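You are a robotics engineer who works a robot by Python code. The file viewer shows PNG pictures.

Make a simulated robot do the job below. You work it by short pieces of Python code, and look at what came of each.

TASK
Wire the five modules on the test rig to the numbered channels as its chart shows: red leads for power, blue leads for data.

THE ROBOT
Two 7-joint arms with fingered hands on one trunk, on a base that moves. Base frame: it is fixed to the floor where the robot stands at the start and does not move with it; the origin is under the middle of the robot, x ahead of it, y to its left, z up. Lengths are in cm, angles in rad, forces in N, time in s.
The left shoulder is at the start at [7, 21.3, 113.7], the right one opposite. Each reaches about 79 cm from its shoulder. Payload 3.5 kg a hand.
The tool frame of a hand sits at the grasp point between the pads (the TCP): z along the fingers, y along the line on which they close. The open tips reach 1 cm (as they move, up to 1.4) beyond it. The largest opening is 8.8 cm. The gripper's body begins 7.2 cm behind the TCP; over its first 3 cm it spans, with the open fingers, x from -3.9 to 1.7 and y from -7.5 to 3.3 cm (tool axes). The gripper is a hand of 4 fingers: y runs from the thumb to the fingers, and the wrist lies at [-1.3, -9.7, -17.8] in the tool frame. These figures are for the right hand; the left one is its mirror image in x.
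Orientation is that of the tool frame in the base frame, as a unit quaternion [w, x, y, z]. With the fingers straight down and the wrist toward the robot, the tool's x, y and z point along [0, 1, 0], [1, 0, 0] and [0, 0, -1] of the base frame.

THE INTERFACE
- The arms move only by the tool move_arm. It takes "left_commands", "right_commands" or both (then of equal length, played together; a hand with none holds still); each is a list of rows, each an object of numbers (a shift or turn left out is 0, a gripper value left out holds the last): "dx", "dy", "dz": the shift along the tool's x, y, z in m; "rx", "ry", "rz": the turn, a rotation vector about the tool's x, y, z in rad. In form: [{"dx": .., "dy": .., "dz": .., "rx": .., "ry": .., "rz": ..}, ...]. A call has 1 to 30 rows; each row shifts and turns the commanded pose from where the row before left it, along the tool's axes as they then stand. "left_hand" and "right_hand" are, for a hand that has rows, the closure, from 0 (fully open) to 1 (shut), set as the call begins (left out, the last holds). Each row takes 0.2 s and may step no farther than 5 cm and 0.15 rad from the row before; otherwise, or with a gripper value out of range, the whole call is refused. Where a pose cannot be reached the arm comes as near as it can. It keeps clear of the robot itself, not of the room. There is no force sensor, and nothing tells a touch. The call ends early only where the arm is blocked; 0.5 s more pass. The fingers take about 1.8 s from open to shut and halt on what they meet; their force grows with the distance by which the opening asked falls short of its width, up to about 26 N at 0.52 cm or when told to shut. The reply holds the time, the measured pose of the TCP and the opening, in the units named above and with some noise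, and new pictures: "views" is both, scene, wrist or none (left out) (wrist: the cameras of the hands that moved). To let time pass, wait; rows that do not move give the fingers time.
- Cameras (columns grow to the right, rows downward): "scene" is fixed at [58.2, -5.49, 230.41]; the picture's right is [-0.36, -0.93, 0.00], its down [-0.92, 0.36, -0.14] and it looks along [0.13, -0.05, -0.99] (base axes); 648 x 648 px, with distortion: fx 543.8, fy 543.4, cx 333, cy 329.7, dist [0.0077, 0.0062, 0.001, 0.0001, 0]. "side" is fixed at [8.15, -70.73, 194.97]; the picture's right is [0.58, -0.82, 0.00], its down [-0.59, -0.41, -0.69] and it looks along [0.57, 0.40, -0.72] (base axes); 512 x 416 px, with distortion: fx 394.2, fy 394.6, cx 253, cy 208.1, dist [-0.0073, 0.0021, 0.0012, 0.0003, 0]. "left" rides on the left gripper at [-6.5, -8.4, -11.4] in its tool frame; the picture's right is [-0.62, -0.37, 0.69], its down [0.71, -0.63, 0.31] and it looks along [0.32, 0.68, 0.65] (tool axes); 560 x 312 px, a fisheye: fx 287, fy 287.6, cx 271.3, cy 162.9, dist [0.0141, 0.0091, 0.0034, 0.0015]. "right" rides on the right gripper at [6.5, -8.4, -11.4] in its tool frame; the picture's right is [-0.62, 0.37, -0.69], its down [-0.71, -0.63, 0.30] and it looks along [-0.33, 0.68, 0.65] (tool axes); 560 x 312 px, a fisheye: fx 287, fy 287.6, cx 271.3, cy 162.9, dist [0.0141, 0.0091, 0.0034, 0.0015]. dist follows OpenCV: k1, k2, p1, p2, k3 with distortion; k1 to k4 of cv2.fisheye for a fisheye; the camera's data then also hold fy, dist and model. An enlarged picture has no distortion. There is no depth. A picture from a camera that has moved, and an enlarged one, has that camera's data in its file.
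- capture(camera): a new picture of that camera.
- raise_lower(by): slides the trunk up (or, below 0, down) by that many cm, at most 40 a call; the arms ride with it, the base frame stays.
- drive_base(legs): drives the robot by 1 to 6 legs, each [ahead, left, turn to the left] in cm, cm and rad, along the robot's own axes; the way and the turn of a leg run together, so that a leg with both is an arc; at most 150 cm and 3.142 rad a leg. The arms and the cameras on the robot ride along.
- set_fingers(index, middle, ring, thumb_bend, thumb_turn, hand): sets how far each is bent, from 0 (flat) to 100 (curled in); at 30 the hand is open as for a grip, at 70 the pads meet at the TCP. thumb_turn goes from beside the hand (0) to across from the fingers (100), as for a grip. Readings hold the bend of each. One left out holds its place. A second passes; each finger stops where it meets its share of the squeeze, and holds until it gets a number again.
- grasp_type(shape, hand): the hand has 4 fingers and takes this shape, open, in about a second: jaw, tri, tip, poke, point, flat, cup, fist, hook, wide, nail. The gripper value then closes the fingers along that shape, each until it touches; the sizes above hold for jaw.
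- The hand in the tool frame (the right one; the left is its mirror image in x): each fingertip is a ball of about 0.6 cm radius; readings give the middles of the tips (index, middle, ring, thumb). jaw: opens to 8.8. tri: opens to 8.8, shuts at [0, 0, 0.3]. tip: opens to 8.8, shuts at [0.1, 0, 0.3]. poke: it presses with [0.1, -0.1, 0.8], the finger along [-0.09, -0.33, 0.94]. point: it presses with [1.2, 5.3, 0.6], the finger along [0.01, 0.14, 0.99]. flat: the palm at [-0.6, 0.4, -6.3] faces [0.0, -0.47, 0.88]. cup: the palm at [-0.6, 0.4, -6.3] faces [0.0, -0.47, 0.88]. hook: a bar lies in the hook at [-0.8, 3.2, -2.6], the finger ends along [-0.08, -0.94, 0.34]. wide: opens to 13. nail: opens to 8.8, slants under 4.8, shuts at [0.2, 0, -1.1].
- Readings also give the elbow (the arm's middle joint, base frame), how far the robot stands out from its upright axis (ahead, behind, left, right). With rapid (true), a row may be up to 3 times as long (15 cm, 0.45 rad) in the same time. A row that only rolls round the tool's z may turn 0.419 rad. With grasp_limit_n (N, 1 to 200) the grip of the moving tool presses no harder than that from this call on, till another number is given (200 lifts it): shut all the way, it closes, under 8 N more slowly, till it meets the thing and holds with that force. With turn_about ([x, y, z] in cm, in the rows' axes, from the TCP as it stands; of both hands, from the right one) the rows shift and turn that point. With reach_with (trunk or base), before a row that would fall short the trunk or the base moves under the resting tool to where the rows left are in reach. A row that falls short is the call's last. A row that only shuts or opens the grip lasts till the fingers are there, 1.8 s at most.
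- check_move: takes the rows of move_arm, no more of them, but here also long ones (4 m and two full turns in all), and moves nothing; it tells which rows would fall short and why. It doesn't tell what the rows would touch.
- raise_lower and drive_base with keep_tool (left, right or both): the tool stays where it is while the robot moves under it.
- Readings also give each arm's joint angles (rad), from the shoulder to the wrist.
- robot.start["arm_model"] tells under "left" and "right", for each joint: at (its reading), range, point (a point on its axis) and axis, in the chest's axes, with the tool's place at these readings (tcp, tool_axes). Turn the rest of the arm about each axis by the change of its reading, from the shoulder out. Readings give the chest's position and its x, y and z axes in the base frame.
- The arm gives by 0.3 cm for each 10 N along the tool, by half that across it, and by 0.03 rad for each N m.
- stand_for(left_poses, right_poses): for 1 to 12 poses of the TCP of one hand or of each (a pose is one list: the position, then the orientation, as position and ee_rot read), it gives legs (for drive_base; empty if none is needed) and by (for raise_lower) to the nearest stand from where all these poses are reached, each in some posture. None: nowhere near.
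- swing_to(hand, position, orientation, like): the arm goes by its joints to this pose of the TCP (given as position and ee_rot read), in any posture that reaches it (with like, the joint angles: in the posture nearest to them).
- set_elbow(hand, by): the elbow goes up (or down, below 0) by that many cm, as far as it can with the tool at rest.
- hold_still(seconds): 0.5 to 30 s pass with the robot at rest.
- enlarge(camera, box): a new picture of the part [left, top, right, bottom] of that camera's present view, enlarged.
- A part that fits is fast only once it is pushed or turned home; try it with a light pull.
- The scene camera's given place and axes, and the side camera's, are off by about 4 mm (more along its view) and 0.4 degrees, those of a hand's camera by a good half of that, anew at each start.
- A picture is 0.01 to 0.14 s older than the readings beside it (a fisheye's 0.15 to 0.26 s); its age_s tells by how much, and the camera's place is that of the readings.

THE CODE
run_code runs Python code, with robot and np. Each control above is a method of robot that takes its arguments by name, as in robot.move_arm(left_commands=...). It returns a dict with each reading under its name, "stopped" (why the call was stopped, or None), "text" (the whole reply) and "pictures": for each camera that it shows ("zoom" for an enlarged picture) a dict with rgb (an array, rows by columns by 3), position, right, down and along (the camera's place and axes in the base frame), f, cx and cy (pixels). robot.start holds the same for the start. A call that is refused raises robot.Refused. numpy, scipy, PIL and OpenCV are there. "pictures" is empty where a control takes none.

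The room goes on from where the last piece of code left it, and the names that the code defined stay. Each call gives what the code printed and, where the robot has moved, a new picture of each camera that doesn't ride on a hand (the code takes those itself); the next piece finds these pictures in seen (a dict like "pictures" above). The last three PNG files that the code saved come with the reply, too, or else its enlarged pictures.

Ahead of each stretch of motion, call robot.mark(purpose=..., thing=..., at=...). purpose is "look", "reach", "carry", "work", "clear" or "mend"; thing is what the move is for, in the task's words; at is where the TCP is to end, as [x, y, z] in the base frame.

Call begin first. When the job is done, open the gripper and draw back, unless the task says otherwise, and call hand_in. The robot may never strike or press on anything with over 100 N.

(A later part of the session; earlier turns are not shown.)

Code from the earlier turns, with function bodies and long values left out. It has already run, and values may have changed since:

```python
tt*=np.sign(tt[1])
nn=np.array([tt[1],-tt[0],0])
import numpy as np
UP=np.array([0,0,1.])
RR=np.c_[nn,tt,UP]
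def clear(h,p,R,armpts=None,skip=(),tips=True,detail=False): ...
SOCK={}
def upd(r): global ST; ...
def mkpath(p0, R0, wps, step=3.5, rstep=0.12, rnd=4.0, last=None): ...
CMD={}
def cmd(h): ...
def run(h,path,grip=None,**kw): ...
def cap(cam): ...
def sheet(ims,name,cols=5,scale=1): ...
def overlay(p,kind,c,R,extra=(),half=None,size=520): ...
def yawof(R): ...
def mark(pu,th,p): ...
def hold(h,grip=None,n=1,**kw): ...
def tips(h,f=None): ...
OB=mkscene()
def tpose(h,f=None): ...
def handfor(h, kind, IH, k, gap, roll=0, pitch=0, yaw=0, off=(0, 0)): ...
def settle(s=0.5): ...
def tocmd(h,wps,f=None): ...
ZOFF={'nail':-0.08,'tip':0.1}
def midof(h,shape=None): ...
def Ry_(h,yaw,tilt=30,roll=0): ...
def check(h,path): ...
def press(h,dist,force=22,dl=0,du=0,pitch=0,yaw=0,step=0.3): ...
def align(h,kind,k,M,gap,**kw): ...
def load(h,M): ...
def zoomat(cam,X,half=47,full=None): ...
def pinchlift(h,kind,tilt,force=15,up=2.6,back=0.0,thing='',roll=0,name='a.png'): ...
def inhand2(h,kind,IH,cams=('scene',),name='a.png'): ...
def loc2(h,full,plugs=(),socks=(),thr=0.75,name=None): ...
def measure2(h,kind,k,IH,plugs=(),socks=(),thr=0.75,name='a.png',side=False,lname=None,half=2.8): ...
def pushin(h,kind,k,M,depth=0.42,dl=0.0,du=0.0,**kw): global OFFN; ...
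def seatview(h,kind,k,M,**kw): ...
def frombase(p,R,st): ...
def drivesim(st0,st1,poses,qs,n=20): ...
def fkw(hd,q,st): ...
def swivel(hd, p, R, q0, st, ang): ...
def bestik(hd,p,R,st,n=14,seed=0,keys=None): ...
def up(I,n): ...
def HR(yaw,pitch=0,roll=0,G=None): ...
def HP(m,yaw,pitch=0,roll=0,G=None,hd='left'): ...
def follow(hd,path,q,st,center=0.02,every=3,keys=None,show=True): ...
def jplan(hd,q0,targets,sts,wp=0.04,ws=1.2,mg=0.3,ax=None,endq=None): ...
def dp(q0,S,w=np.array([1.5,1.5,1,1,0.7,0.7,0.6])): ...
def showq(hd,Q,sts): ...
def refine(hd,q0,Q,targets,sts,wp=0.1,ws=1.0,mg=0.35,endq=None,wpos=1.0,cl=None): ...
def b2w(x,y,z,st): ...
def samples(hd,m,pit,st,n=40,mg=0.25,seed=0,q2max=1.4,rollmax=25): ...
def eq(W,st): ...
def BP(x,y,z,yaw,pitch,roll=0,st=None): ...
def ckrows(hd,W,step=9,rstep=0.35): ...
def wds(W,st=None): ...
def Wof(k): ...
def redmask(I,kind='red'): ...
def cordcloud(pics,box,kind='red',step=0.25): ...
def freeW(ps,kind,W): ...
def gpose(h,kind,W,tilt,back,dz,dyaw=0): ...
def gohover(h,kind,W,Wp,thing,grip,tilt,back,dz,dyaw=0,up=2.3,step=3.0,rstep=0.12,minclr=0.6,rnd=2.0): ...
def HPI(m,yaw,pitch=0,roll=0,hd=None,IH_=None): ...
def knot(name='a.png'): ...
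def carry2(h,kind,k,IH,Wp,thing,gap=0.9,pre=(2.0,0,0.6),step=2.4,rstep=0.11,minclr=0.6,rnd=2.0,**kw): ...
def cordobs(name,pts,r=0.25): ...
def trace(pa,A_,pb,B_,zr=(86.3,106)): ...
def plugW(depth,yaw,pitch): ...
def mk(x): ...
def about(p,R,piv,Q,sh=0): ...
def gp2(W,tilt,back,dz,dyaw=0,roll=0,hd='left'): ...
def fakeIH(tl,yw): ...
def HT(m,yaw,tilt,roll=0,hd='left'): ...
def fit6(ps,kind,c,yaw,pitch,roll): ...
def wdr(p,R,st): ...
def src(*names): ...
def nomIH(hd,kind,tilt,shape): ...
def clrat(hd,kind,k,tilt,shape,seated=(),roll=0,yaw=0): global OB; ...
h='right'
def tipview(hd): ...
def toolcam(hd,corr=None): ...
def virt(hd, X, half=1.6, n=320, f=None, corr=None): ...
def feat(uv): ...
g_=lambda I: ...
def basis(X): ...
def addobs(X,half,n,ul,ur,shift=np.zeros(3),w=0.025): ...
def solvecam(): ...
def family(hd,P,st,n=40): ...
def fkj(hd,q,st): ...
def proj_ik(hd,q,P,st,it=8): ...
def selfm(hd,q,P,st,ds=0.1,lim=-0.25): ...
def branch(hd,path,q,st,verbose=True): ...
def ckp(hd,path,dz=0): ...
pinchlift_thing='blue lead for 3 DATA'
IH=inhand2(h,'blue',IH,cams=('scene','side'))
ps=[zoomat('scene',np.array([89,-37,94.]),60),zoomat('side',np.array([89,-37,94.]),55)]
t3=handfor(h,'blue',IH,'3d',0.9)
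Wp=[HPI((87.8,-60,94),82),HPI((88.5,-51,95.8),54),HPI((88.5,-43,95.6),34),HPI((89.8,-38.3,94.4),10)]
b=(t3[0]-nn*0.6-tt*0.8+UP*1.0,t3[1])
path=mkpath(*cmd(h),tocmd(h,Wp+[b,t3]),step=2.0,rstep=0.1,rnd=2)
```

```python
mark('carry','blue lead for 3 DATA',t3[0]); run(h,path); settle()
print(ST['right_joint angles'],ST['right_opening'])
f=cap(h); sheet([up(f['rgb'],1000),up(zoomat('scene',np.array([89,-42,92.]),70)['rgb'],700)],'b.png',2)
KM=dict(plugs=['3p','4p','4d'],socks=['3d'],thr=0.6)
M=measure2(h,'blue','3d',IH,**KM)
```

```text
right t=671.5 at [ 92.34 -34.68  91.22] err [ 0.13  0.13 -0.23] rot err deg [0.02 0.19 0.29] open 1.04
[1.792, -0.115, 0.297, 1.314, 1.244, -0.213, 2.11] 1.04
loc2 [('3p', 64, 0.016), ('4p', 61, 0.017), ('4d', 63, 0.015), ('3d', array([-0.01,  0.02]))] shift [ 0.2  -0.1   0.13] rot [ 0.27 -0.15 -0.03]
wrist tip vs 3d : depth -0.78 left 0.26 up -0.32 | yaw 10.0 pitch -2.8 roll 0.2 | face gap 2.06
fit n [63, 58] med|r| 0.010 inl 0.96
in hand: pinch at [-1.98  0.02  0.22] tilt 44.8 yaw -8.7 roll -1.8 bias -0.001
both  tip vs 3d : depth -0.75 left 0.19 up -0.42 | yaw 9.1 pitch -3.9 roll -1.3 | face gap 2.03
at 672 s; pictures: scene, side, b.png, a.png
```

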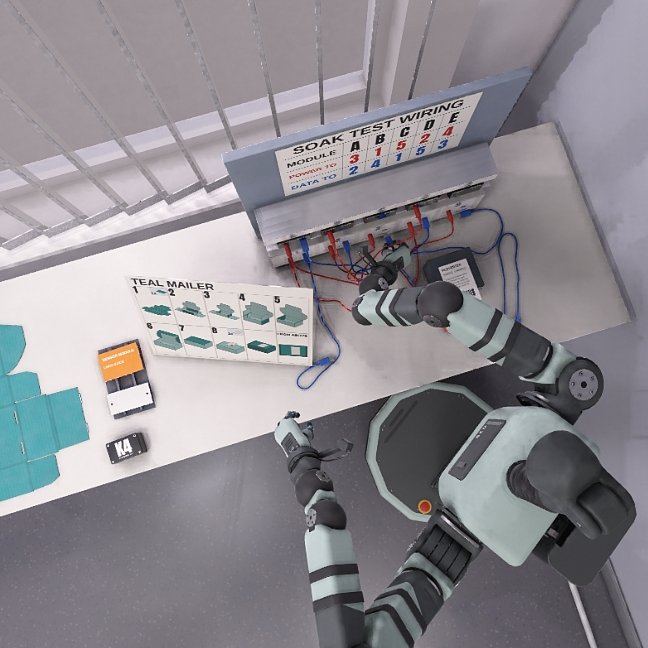

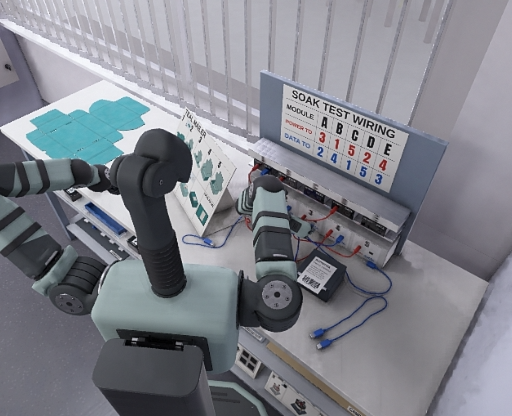

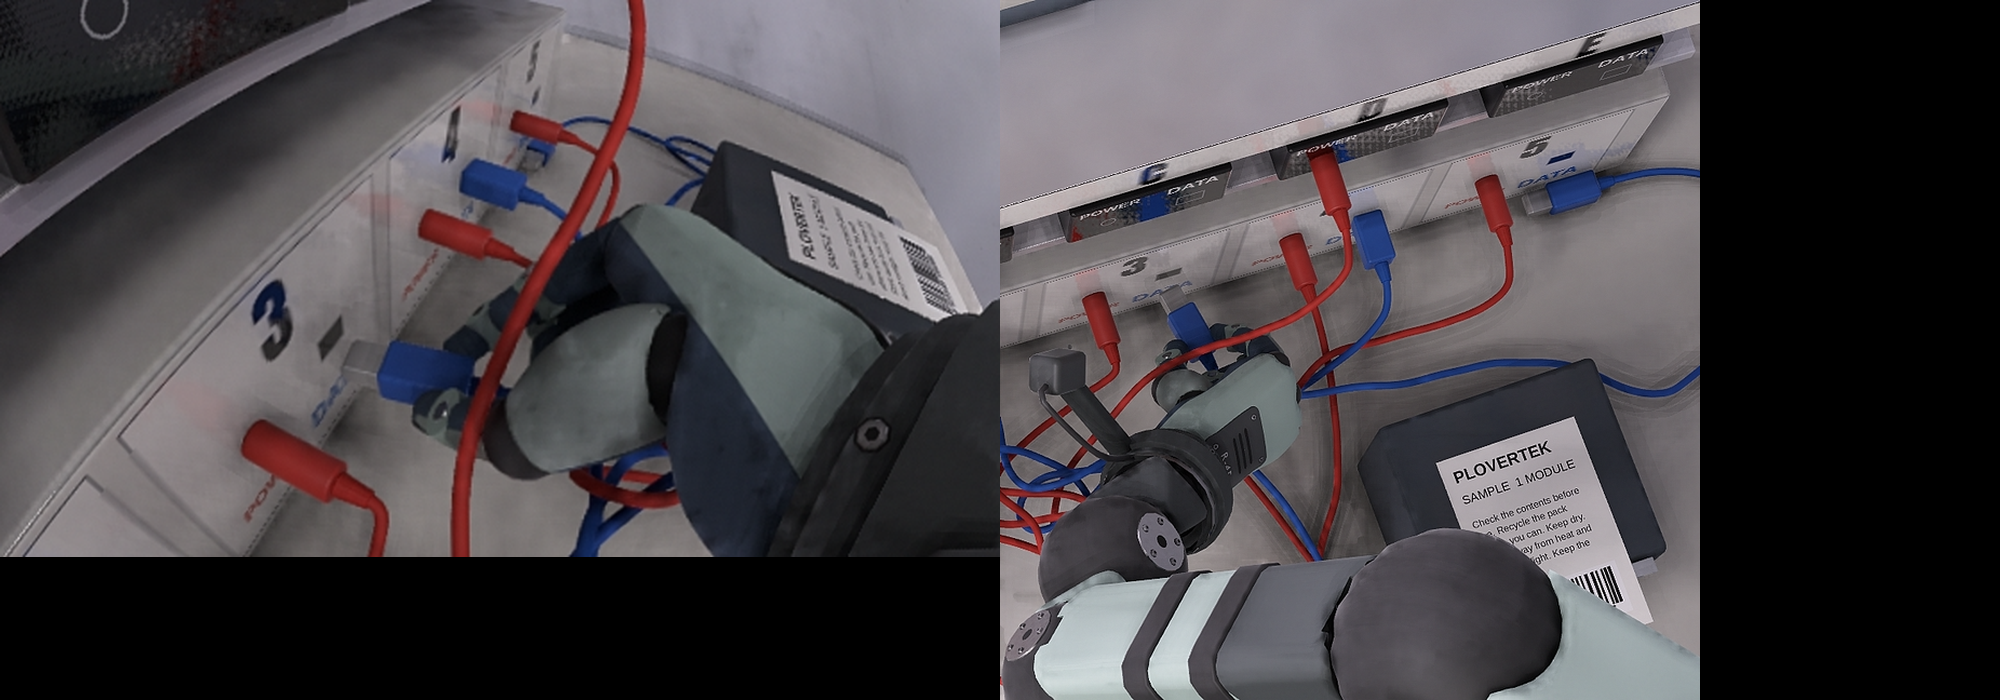

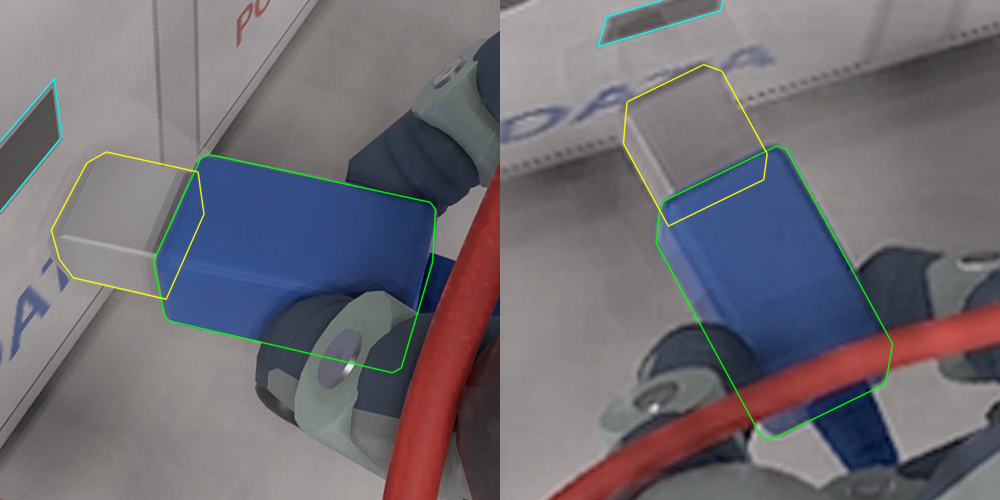

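```python
M=measure2(h,'blue','3d',M['IHb'],side=False,**KM)
print(ST['right_fingertips'])
z=zoomat(h,np.array([88.5,-35,91.5]),80,cap(h)); z2=zoomat('side',np.array([88.5,-38,91.5]),43)
sheet([g_(up(z['rgb'],800)),up(z2['rgb'],800)],'b.png',2)
t=handfor(h,'blue',M['IHb'],'3d',0.2,yaw=1.5); print(clear(h,*handfor(h,'blue',M['IHb'],'3d',-1.3,yaw=1.5),detail=True))
pth=mkpath(*cmd(h),tocmd(h,[t],M['full']),step=0.7,rstep=0.05); print(check(h,pth+[(pth[-1][0]+nn*2.3,pth[-1][1])]))
```

```text
loc2 [('3p', 64, 0.016), ('4p', 61, 0.015), ('4d', 63, 0.015), ('3d', array([-0.01,  0.02]))] shift [ 0.2  -0.1   0.13] rot [ 0.26 -0.15 -0.03]
wrist tip vs 3d : depth -0.78 left 0.26 up -0.32 | yaw 9.9 pitch -2.9 roll 0.2 | face gap 2.06
fit n [63, 58] med|r| 0.010 inl 0.97
in hand: pinch at [-1.98  0.01  0.22] tilt 44.8 yaw -8.7 roll -1.9 bias -0.001
both  tip vs 3d : depth -0.75 left 0.19 up -0.41 | yaw 9.1 pitch -3.8 roll -1.4 | face gap 2.03
[[0.07, 1.22, 0.34], [-0.74, -0.16, -4.87], [-2.08, -0.34, -5.57], [-0.08, -1.02, 0.25]]
{'table': 4.6, 'rig': 1.2, 'rigtop': 4.1, 'mod1': 3.6, 'mod2': 4.5, 'plugBp': 4.6, 'plug4p': 3.0, 'plug3p': 0.6, 'cordR4_0': 3.3, 'cordR4_1': 2.3, 'cordR4_2': 2.5, 'cordR5_0': 3.5, 'cordR5_1': 5.0, 'cordR2_1': 5.2, 'cordR2_2': 2.8, 'cordR2_3': 0.8, 'cordR2_4': -0.8, 'cordR2_5': -1.3, 'cordR2_6': 0.6, 'cordR3_3': 3.5, 'cordR3_4': 1.9, 'cordR3_5': 1.0, 'cordR3_6': 0.9, 'cordB2_1': 5.0, 'cordB2_2': 0.5, 'cordB2_3': 0.4, 'cordB2_4': 1.8}
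every row is in reach
at 672 s; pictures: scene, side, a.png, b.png
```

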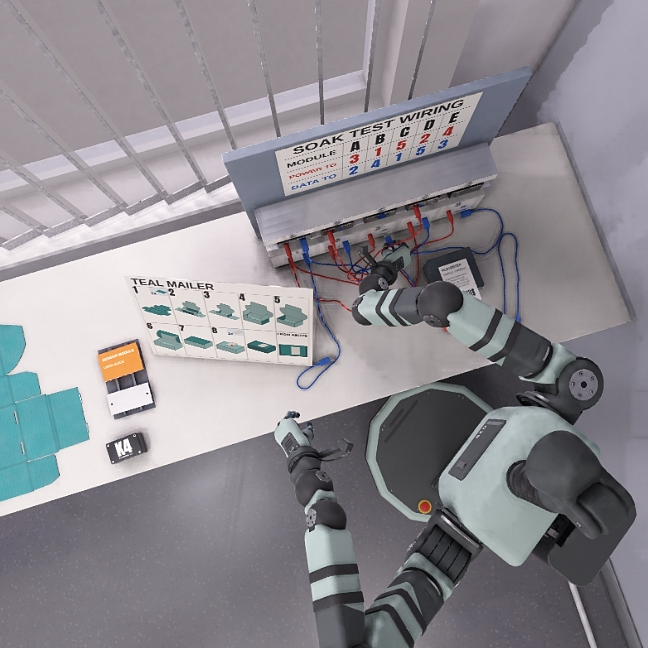

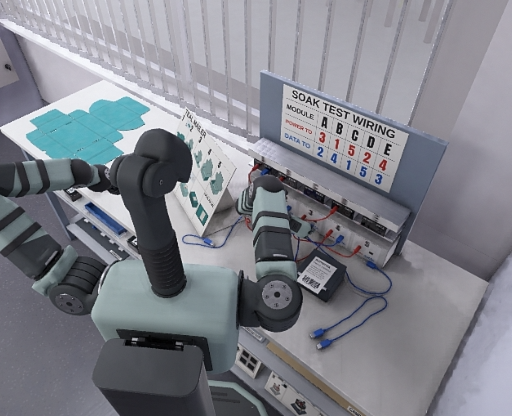

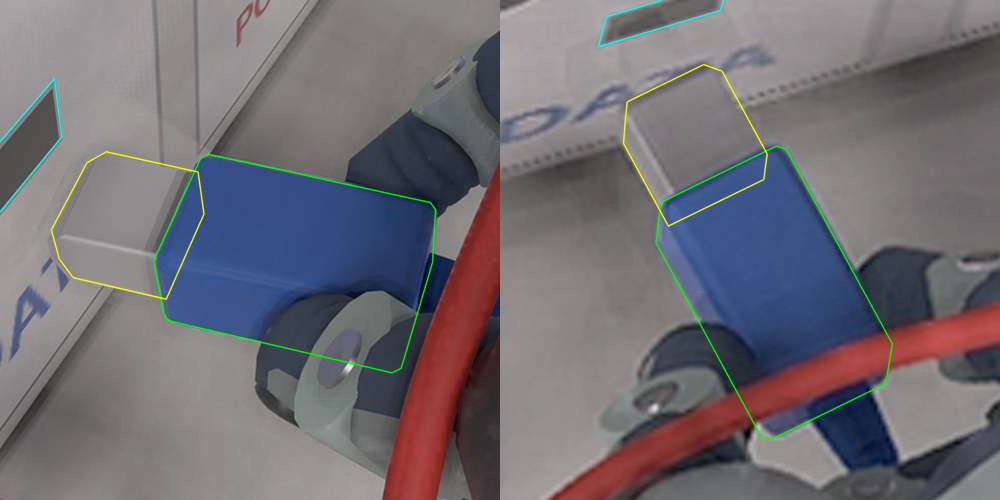

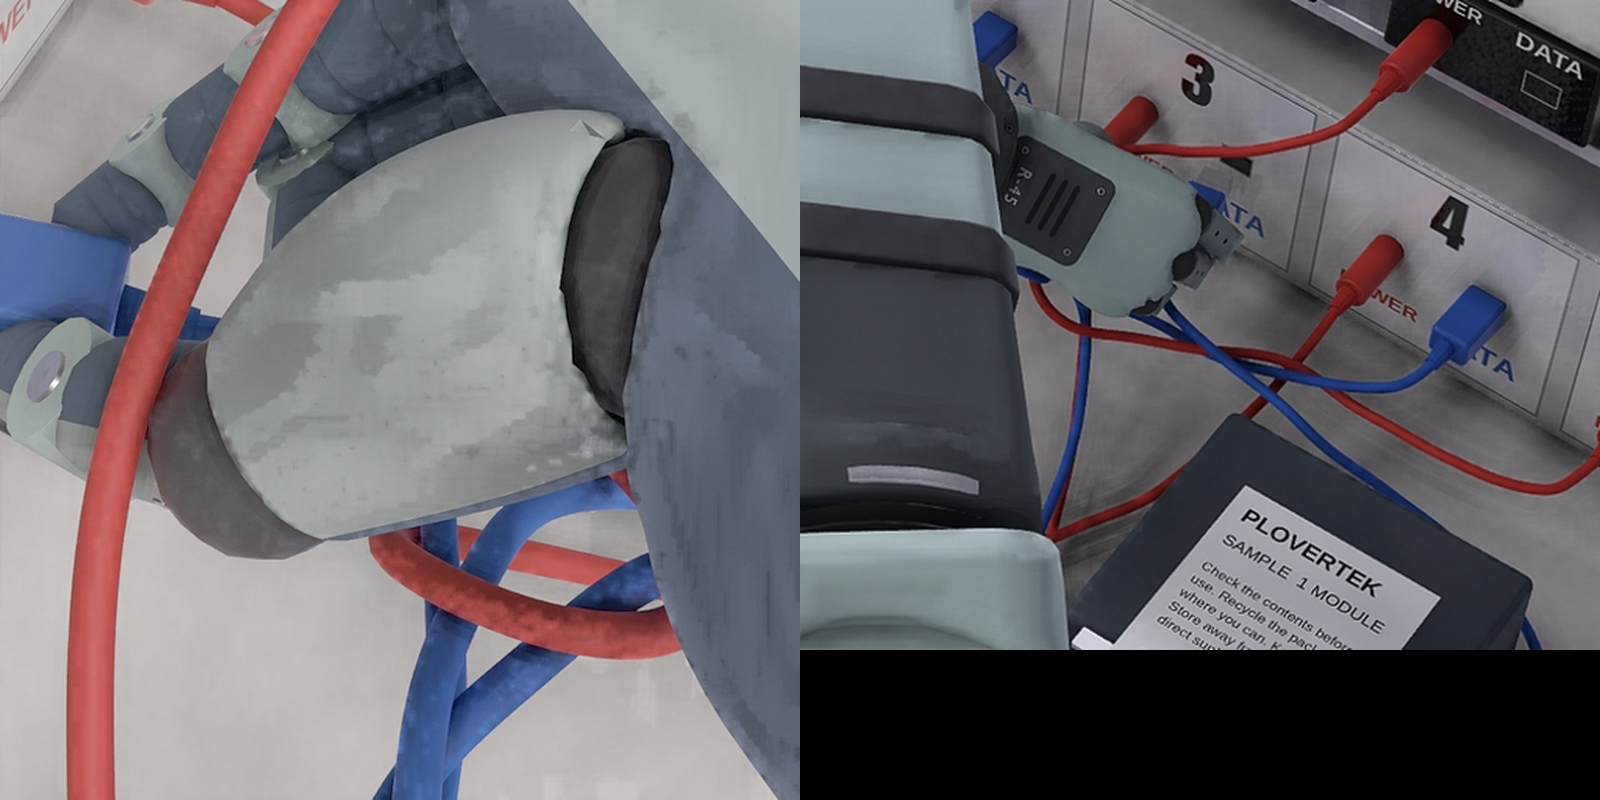

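```python
align(h,'blue','3d',M,0.25,yaw=1.0,pitch=0)
M=measure2(h,'blue','3d',M['IHb'],**KM); print(ST['right_joint angles'])
```

```text
seated clr {'table': 4.6, 'rig': 1.2, 'rigtop': 4.0, 'mod1': 3.5, 'mod2': 4.5, 'plugBp': 4.6, 'plug4p': 3.0, 'plug3p': 0.6, 'cordR4_0': 3.2, 'cordR4_1': 2.2, 'cordR4_2': 2.4, 'cordR5_0': 3.5, 'cordR5_1': 5.1, 'cordR2_1': 5.2, 'cordR2_2': 2.8, 'cordR2_3': 0.8, 'cordR2_4': -0.8, 'cordR2_5': -1.3, 'cordR2_6': 0.6, 'cordR3_3': 3.6, 'cordR3_4': 2.0, 'cordR3_5': 1.0, 'cordR3_6': 0.9, 'cordB2_1': 5.1, 'cordB2_2': 0.5, 'cordB2_3': 0.4, 'cordB2_4': 1.8}
right t=673.5 at [ 92.61 -34.4   91.44] err [-0.07  0.16 -0.2 ] rot err deg [-0.06  0.24  0.19] open 1.04
loc2 [('3p', 64, 0.02), ('4p', 61, 0.018), ('4d', 64, 0.012), ('3d', array([-0.01,  0.01]))] shift [ 0.13 -0.23  0.09] rot [ 0.18 -0.06  0.04]
wrist tip vs 3d : depth -0.29 left 0.01 up 0.02 | yaw 2.3 pitch 0.9 roll 1.3 | face gap 1.59
fit n [62, 55] med|r| 0.008 inl 0.98
in hand: pinch at [-1.97  0.03  0.23] tilt 44.3 yaw -9.9 roll -1.9 bias -0.001
both  tip vs 3d : depth -0.26 left -0.04 up -0.07 | yaw 2.0 pitch 0.6 roll -0.4 | face gap 1.56
[1.728, -0.171, 0.243, 1.152, 1.283, -0.347, 2.168]
at 674 s; pictures: scene, side, a.png
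```

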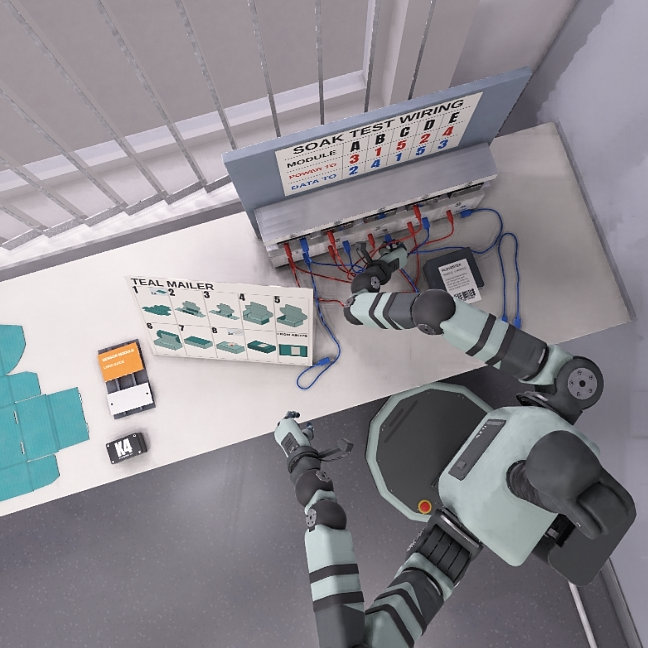

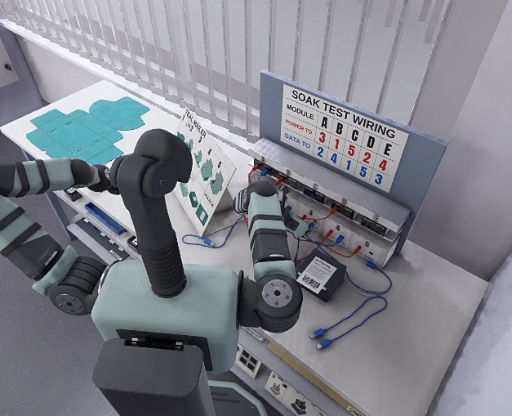

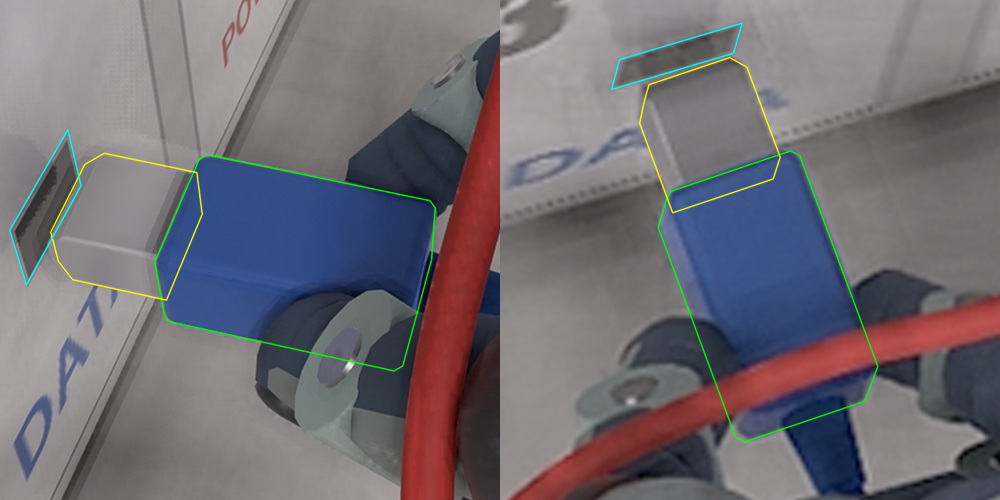

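```python
KM=dict(plugs=['3p','4p','4d'],socks=[],thr=0.6)
M=pushin(h,'blue','3d',M,0.6,0.02,-0.02,**KM)
```

```text
right t=675.5 at [ 93.49 -34.46  91.54] err [-0.06  0.11 -0.14] rot err deg [-0.12  0.25  0.04] open 1.09
loc2 [('3p', 63, 0.014), ('4p', 60, 0.012), ('4d', 64, 0.017)] shift [ 0.07 -0.18  0.02] rot [ 0.06 -0.07 -0.  ]
wrist tip vs 3d : depth 0.24 left 0.07 up 0.15 | yaw 2.8 pitch 1.0 roll 1.5 | face gap 1.06
fit n [56, 53] med|r| 0.011 inl 0.90
in hand: pinch at [-1.78  0.04  0.29] tilt 44.7 yaw -10.9 roll -2.0 bias -0.003
both  tip vs 3d : depth 0.27 left 0.02 up 0.02 | yaw 3.1 pitch 0.1 roll -0.3 | face gap 1.02
load [ 0.12 -0.03 -0.13]
at 676 s; pictures: scene, side, a.png
```

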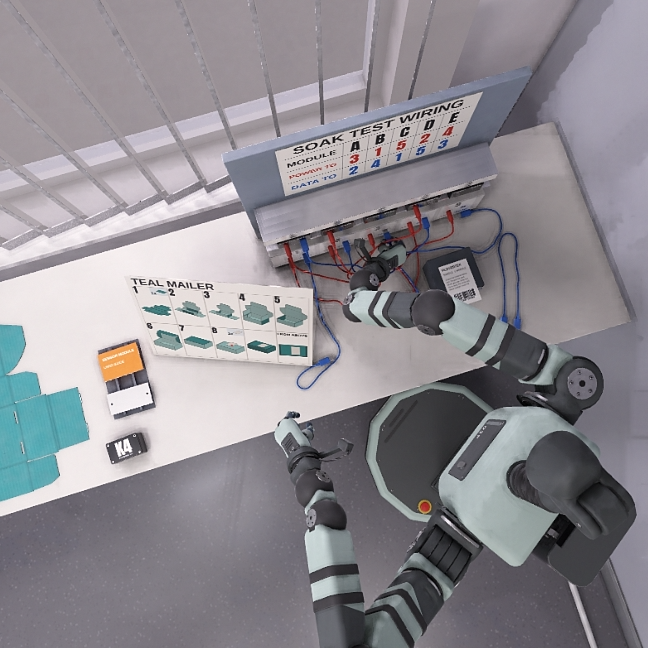

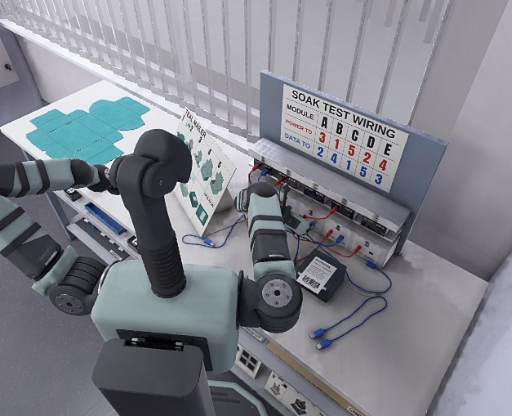

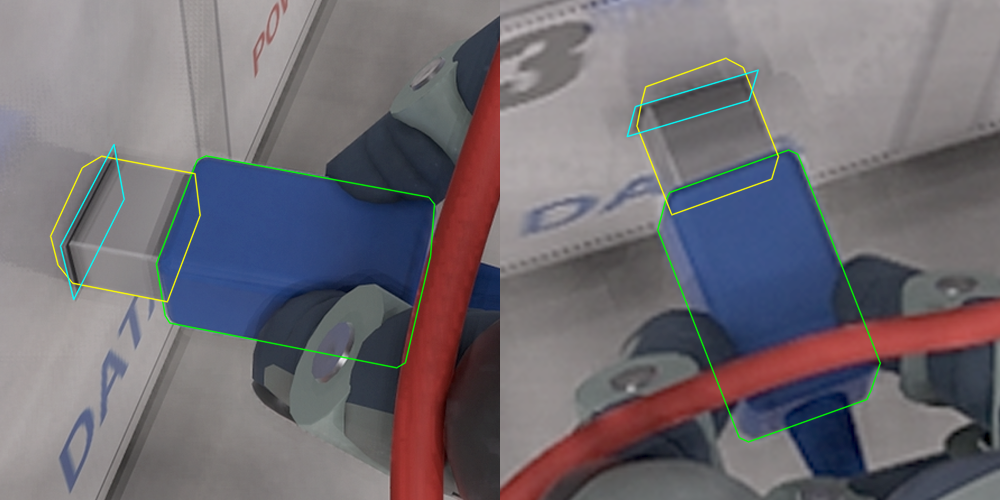

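```python
press(h,1.02+0.58,force=22,dl=0.3,du=0.05)
M=seatview(h,'blue','3d',M,**KM)
```

```text
right t=678.3 at [ 94.56 -34.33  91.66] err [-0.61  0.07 -0.07] rot err deg [-0.16  0.62 -0.36] open 0.87
loc2 [('3p', 61, 0.016), ('4p', 61, 0.011), ('4d', 64, 0.017)] shift [ 0.04 -0.24  0.09] rot [ 0.17 -0.01 -0.01]
wrist tip vs 3d : depth 0.98 left 0.07 up 0.15 | yaw 4.0 pitch 1.2 roll 1.3 | face gap 0.32
fit n [45, 43] med|r| 0.013 inl 0.94
in hand: pinch at [-1.33  0.01  0.36] tilt 43.9 yaw -13.4 roll -1.5 bias -0.005
both  tip vs 3d : depth 0.78 left 0.05 up 0.06 | yaw 5.0 pitch 0.5 roll -0.2 | face gap 0.52
load [ 0.73  0.12 -0.18]
{'table': 4.8, 'rig': 1.0, 'rigtop': 3.6, 'mod1': 3.1, 'mod2': 4.3, 'plugBp': 4.3, 'plug4p': 3.3, 'plug3p': 0.6, 'cordR4_0': 2.8, 'cordR4_1': 2.0, 'cordR4_2': 2.4, 'cordR5_0': 3.8, 'cordR5_1': 5.5, 'cordR2_1': 5.2, 'cordR2_2': 2.9, 'cordR2_3': 1.0, 'cordR2_4': -0.7, 'cordR2_5': -1.2, 'cordR2_6': 0.8, 'cordR3_3': 3.9, 'cordR3_4': 2.3, 'cordR3_5': 1.4, 'cordR3_6': 1.2, 'cordB2_1': 5.4, 'cordB2_2': 0.9, 'cordB2_3': 0.8, 'cordB2_4': 1.9}
at 679 s; pictures: scene, side, a.png
```

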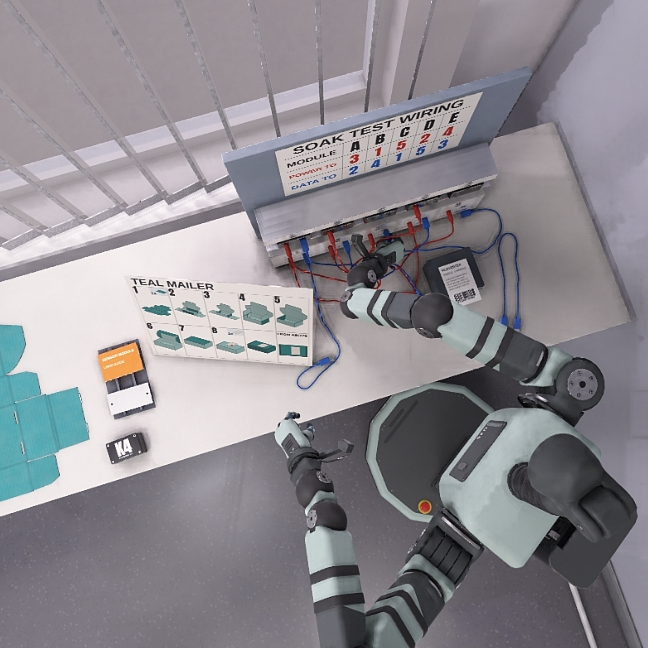

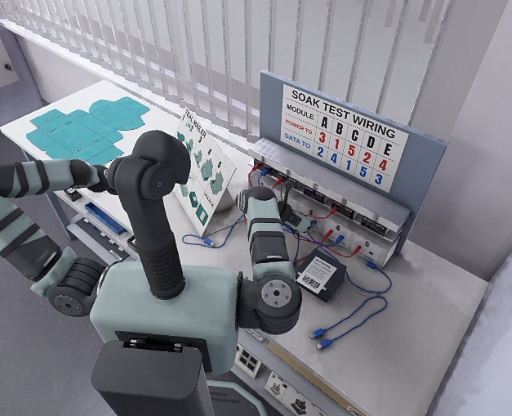

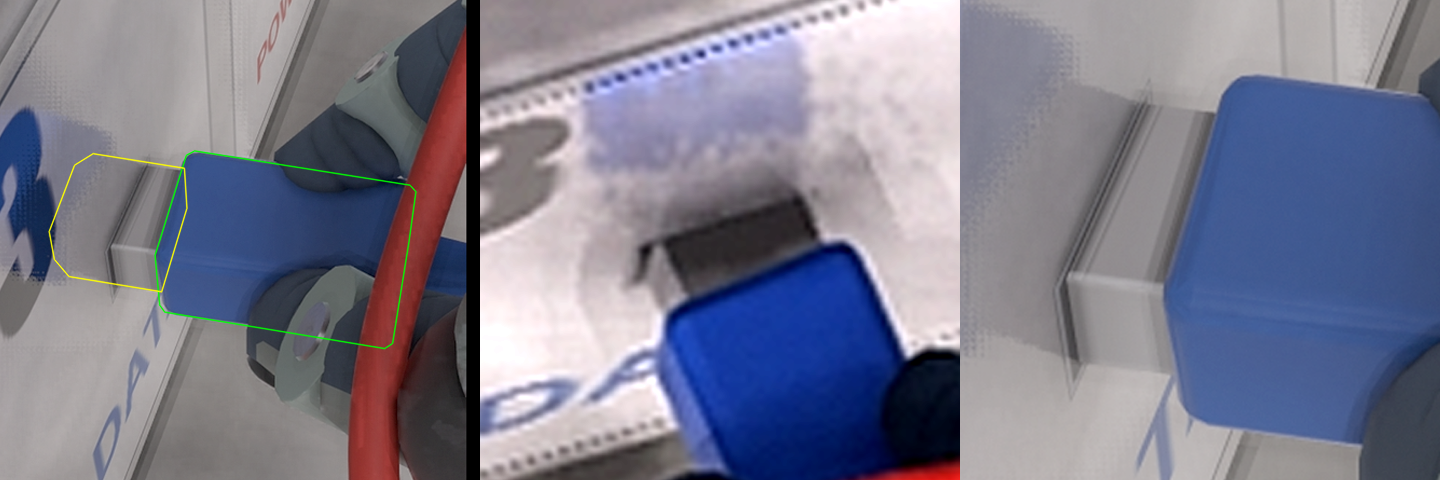

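```python
print(ST['right_fingertips'],ST['right_bend'])
press(h,-0.5,force=16,dl=0.3,du=0.0,yaw=4,step=0.2)
M=seatview(h,'blue','3d',M,**KM); print(ST['right_fingertips'])
```

```text
[[0.11, 1.31, 0.45], [-0.74, -0.16, -4.87], [-2.08, -0.34, -5.57], [-0.64, -0.53, 0.0]] [62.0, 100.0, 100.0, 68.0, 100.0]
right t=680.4 at [ 94.34 -34.24  91.51] err [-0.35 -0.17 -0.22] rot err deg [ 0.07  0.41 -0.77] open 0.73
loc2 [('3p', 63, 0.014), ('4p', 61, 0.009), ('4d', 65, 0.019)] shift [ 0.16 -0.17 -0.02] rot [ 0.04 -0.17 -0.01]
wrist tip vs 3d : depth 0.73 left 0.14 up 0.17 | yaw 5.2 pitch -0.6 roll 1.7 | face gap 0.56
fit n [49, 51] med|r| 0.013 inl 0.91
in hand: pinch at [-1.5   0.13  0.33] tilt 44.5 yaw -10.5 roll -1.5 bias -0.008
both  tip vs 3d : depth 0.78 left 0.08 up 0.05 | yaw 5.9 pitch -0.1 roll 0.3 | face gap 0.51
load [ 0.42  0.26 -0.17]
{'table': 4.8, 'rig': 1.3, 'rigtop': 4.4, 'mod1': 3.9, 'mod2': 4.9, 'plugBp': 4.6, 'plug4p': 3.3, 'plug3p': 0.5, 'cordR4_0': 3.7, 'cordR4_1': 2.5, 'cordR4_2': 2.6, 'cordR5_0': 3.8, 'cordR5_1': 5.2, 'cordR2_1': 5.1, 'cordR2_2': 2.8, 'cordR2_3': 0.8, 'cordR2_4': -0.9, 'cordR2_5': -1.3, 'cordR2_6': 0.8, 'cordR3_3': 3.7, 'cordR3_4': 2.1, 'cordR3_5': 1.2, 'cordR3_6': 1.0, 'cordB2_1': 5.4, 'cordB2_2': 0.7, 'cordB2_3': 0.7, 'cordB2_4': 2.0}
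[[0.23, 1.37, 0.44], [-0.74, -0.16, -4.87], [-2.08, -0.34, -5.57], [-0.32, -0.46, 0.09]]
at 681 s; pictures: scene, side, a.png
```

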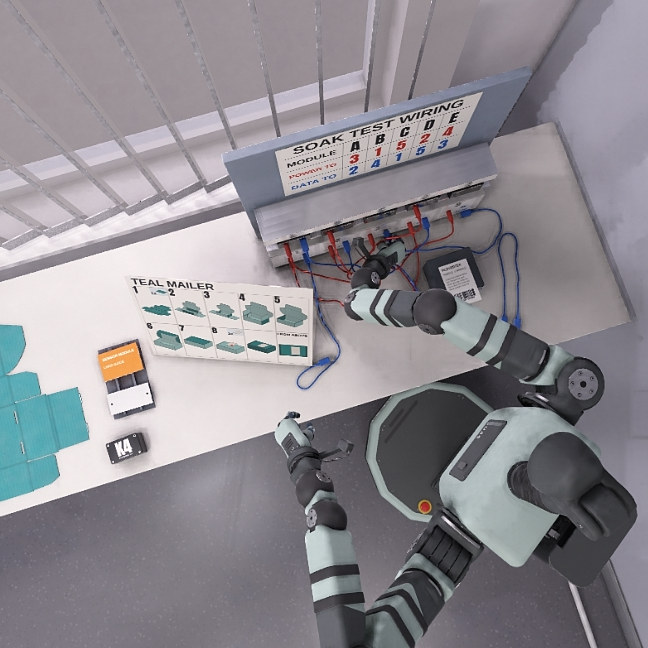

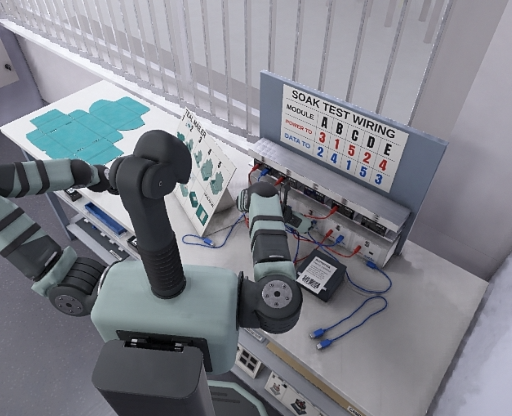

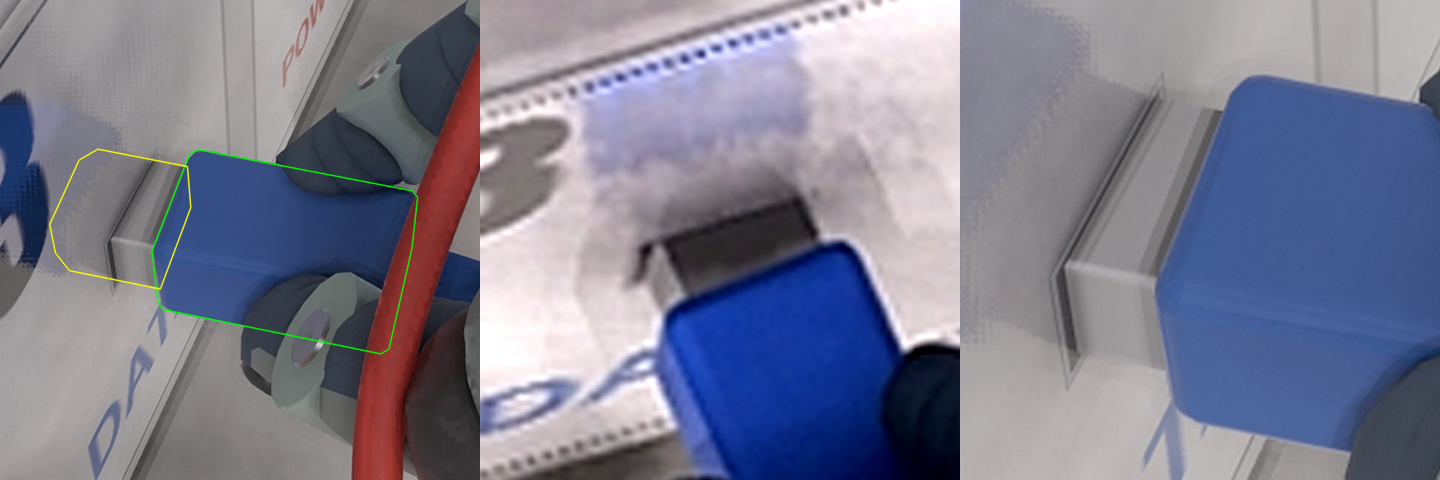

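```python
mark('mend','blue lead for 3 DATA',cmd(h)[0]-nn*0.9)
pc,Rc_=cmd(h); a=pc-RR@np.array([0.45,0.35,-0.17])
run(h,[(a,Rc_),(a,Rc_),(a-nn*0.25,Rc_),(a-nn*0.5,Rc_)],grip=0.745,grasp_limit_n=5); settle()
full=loc2(h,cap(h),['3p','4p','4d']); pz=zoomat(h,SOCK['3d']-nn*1.2,58,full); pz['dx']=full['dx']; sc=zoomat('scene',SOCK['3d'],54)
Wq=freeW([pz,sc],'blue',M['Wb']); e=RR.T@(Wq[0]+Wq[1][:,0]*1.3-SOCK['3d']); a_=RR.T@Wq[1]; print(e,np.degrees(np.arcsin([a_[1,0],a_[2,0],a_[2,1]])))
print([Wq[1].T@(t-Wq[0]) for t in tips(h,full)],ST['right_fingertips'])
sheet([overlay(p,'blue',*Wq,extra=tips(h,full),size=600,half=3) for p in(pz,sc)],'a.png',2)
```

```text
right t=682.1 at [ 93.69 -34.43  91.67] err [-0.03 -0.08 -0.23] rot err deg [ 0.01  0.3  -0.05] open 2.87
loc2 [('3p', 63, 0.013), ('4p', 61, 0.01), ('4d', 64, 0.019)] shift [ 0.11 -0.2   0.01] rot [ 0.08 -0.11 -0.03]
fit n [83, 65] med|r| 0.008 inl 0.98
[ 0.77  0.02 -0.02] [ 3.93 -2.87  0.31]
[array([-2.42, -1.24,  0.24]), array([-1.95,  2.26,  0.41])] [[-0.03, 1.73, 0.24], [-0.75, -0.31, -4.04], [-2.08, -0.6, -4.72], [-0.02, -1.81, 0.19]]
at 683 s; pictures: scene, side, a.png
```

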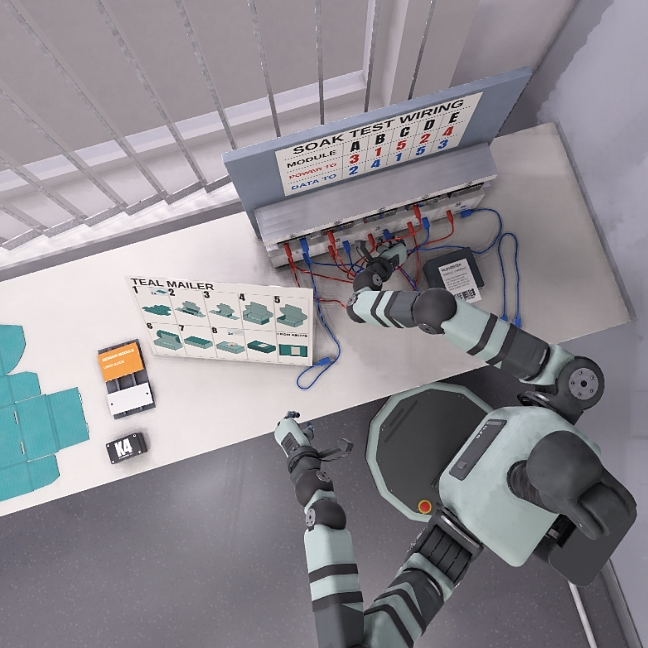

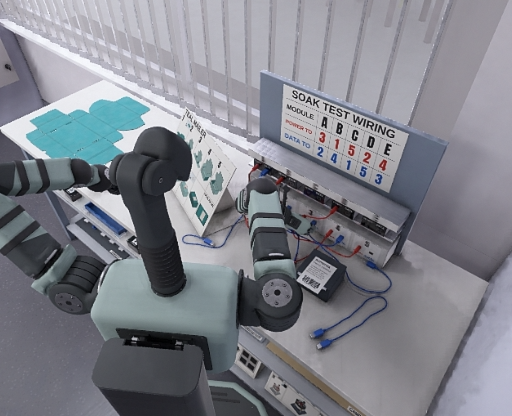

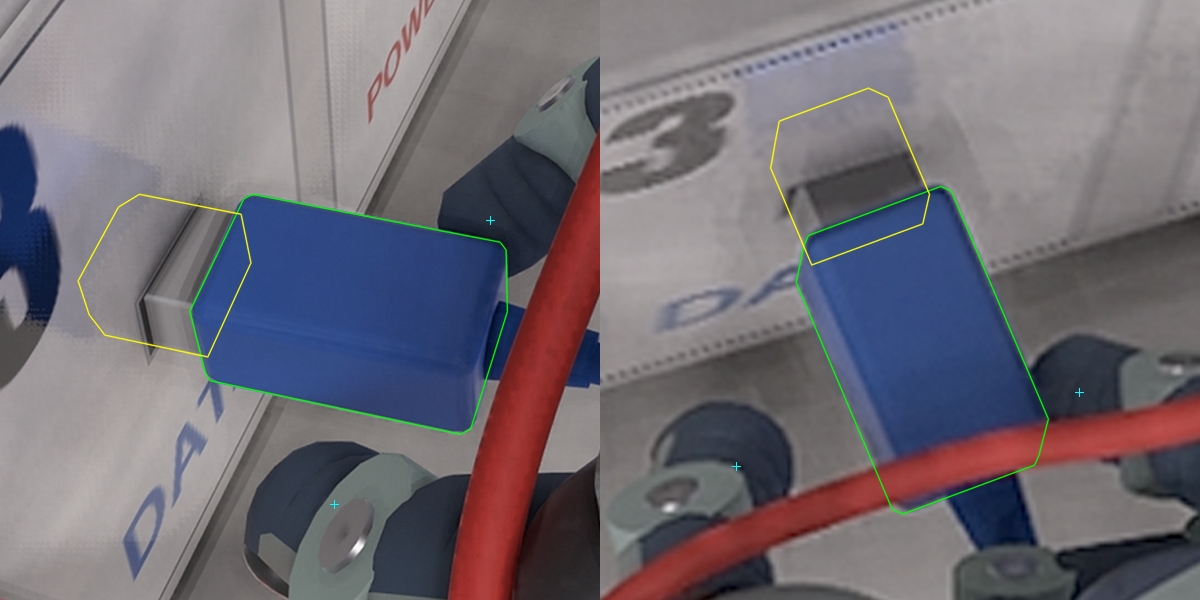

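```python
m=Wq[0]-Wq[1][:,0]*2.1-UP*0.1+tt*0.05; R=HR(np.degrees(yawof(RR))+1.5,0,0,G=Ry_(h,0,42)); P=(m-R@midof(h),R)
print(RR.T@(P[0]-tpose(h,full)[0]),clear(h,P[0]+nn*0.9,R,detail=True))
path=mkpath(*cmd(h),tocmd(h,[P],full),step=0.3,rstep=0.04); print(check(h,path+[(path[-1][0]+nn*1.4,path[-1][1])]))
mark('mend','blue lead for 3 DATA',P[0]); run(h,path); settle()
full=loc2(h,cap(h),['3p','4p','4d']); pz=zoomat(h,SOCK['3d']-nn*1.2,58,full); pz['dx']=full['dx']; sc=zoomat('scene',SOCK['3d'],54)
Wq=freeW([pz,sc],'blue',Wq); e=RR.T@(Wq[0]+Wq[1][:,0]*1.3-SOCK['3d']); a_=RR.T@Wq[1]; print(e,np.degrees(np.arcsin([a_[1,0],a_[2,0],a_[2,1]])))
print([Wq[1].T@(t-Wq[0]) for t in tips(h,full)],ST['right_fingertips'])
sheet([overlay(p,'blue',*Wq,extra=tips(h,full),size=600,half=3) for p in(pz,sc)],'a.png',2)
```

```text
[ 0.02 -0.42 -0.42] {'table': 4.4, 'rig': 1.2, 'printer': 5.4, 'rigtop': 4.6, 'mod1': 4.1, 'mod2': 4.8, 'plugBp': 4.9, 'plug4p': 2.6, 'plug3p': 0.8, 'cordR4_0': 4.8, 'cordR4_1': 3.5, 'cordR4_2': 3.5, 'cordR5_0': 3.2, 'cordR5_1': 4.6, 'cordR2_0': 6.0, 'cordR2_1': 4.7, 'cordR2_2': 2.6, 'cordR2_3': 0.5, 'cordR2_4': -0.8, 'cordR2_5': -0.9, 'cordR2_6': 1.3, 'cordR3_3': 2.8, 'cordR3_4': 1.4, 'cordR3_5': 1.2, 'cordR3_6': 1.3, 'cordB2_1': 4.6, 'cordB2_2': 0.8, 'cordB2_3': 0.9, 'cordB2_4': 2.4}
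every row is in reach
right t=684.1 at [ 93.73 -34.78  91.29] err [ 0.03 -0.01 -0.19] rot err deg [0.15 0.02 0.07] open 2.39
loc2 [('3p', 63, 0.012), ('4p', 61, 0.013), ('4d', 64, 0.017)] shift [ 0.   -0.06 -0.02] rot [-0.07 -0.05 -0.04]
fit n [84, 69] med|r| 0.009 inl 0.98
[0.76 0.05 0.01] [ 6.05 -1.82  0.31]
[array([-2.13, -1.47, -0.12]), array([-1.96,  2.01, -0.06])] [[0.0, 1.67, 0.3], [-0.75, -0.31, -4.04], [-2.08, -0.6, -4.72], [-0.02, -1.81, 0.19]]
at 688 s; pictures: scene, side, a.png
```

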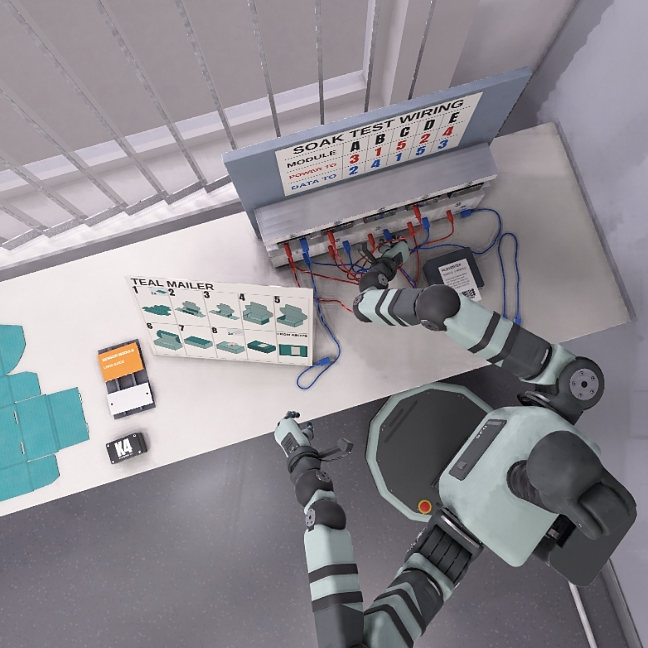

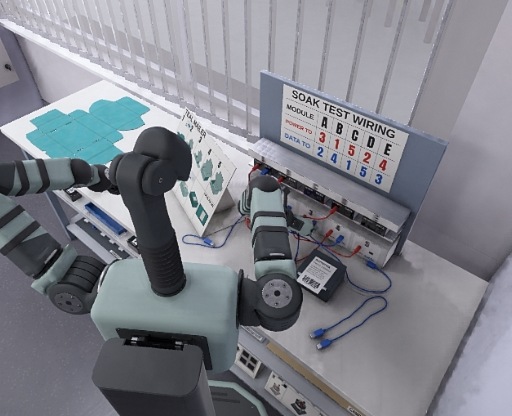

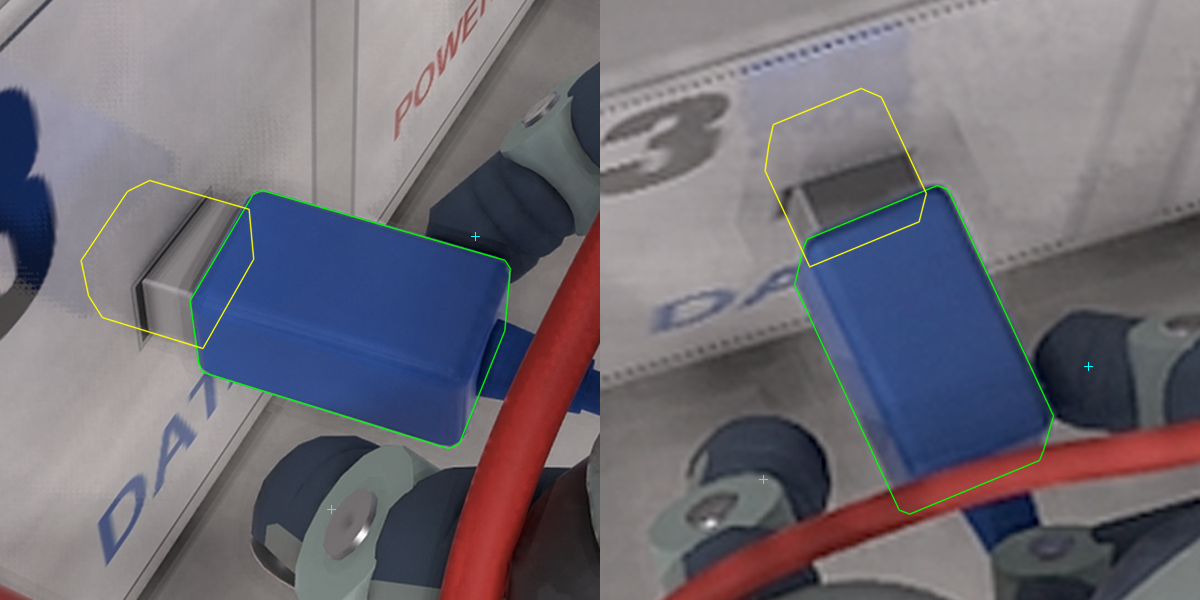

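```python
OFFN=RR.T@(CMD[h][0]-tpose(h,full)[0])
hold(h,1.0,grasp_limit_n=5); pc,Rc_=cmd(h)
run(h,[(pc,Rc_),(pc+tt*0.12-UP*0.04,Rc_),(pc+tt*0.24-UP*0.08,Rc_)],grip=1.0,grasp_limit_n=16); settle()
pt,Rt=tpose(h,full); IHq=(Rt.T@(Wq[0]-pt),Rt.T@Wq[1]); ZOFF['tip']=0.0
M=measure2(h,'blue','3d',IHq,**KM); load(h,M); print(ST['right_fingertips'],ST['right_opening'])
```

```text
open 1.58 tips [-0.05, 1.48, 0.24] [-0.02, -0.99, 0.26] None
right t=689.9 at [ 93.52 -34.69  91.07] err [-0.2  -0.16 -0.33] rot err deg [ 0.32  0.23 -0.36] open 1.81
loc2 [('3p', 63, 0.011), ('4p', 61, 0.011), ('4d', 64, 0.018)] shift [ 0.1  -0.24  0.  ] rot [ 0.06 -0.06  0.  ]
wrist tip vs 3d : depth 0.71 left 0.01 up -0.00 | yaw 2.0 pitch 0.4 roll 0.0 | face gap 0.59
fit n [63, 55] med|r| 0.007 inl 0.99
in hand: pinch at [-1.76 -0.05  0.1 ] tilt 42.1 yaw -0.3 roll -0.7 bias 0.002
both  tip vs 3d : depth 0.71 left 0.00 up -0.01 | yaw 2.0 pitch 0.5 roll -0.6 | face gap 0.59
load [-0.17 -0.01 -0.11]
[[-0.03, 1.44, 0.33], [-0.7, -0.18, -4.89], [-2.06, -0.41, -5.46], [-0.21, -0.85, 0.17]] 1.34
at 691 s; pictures: scene, side, a.png
```

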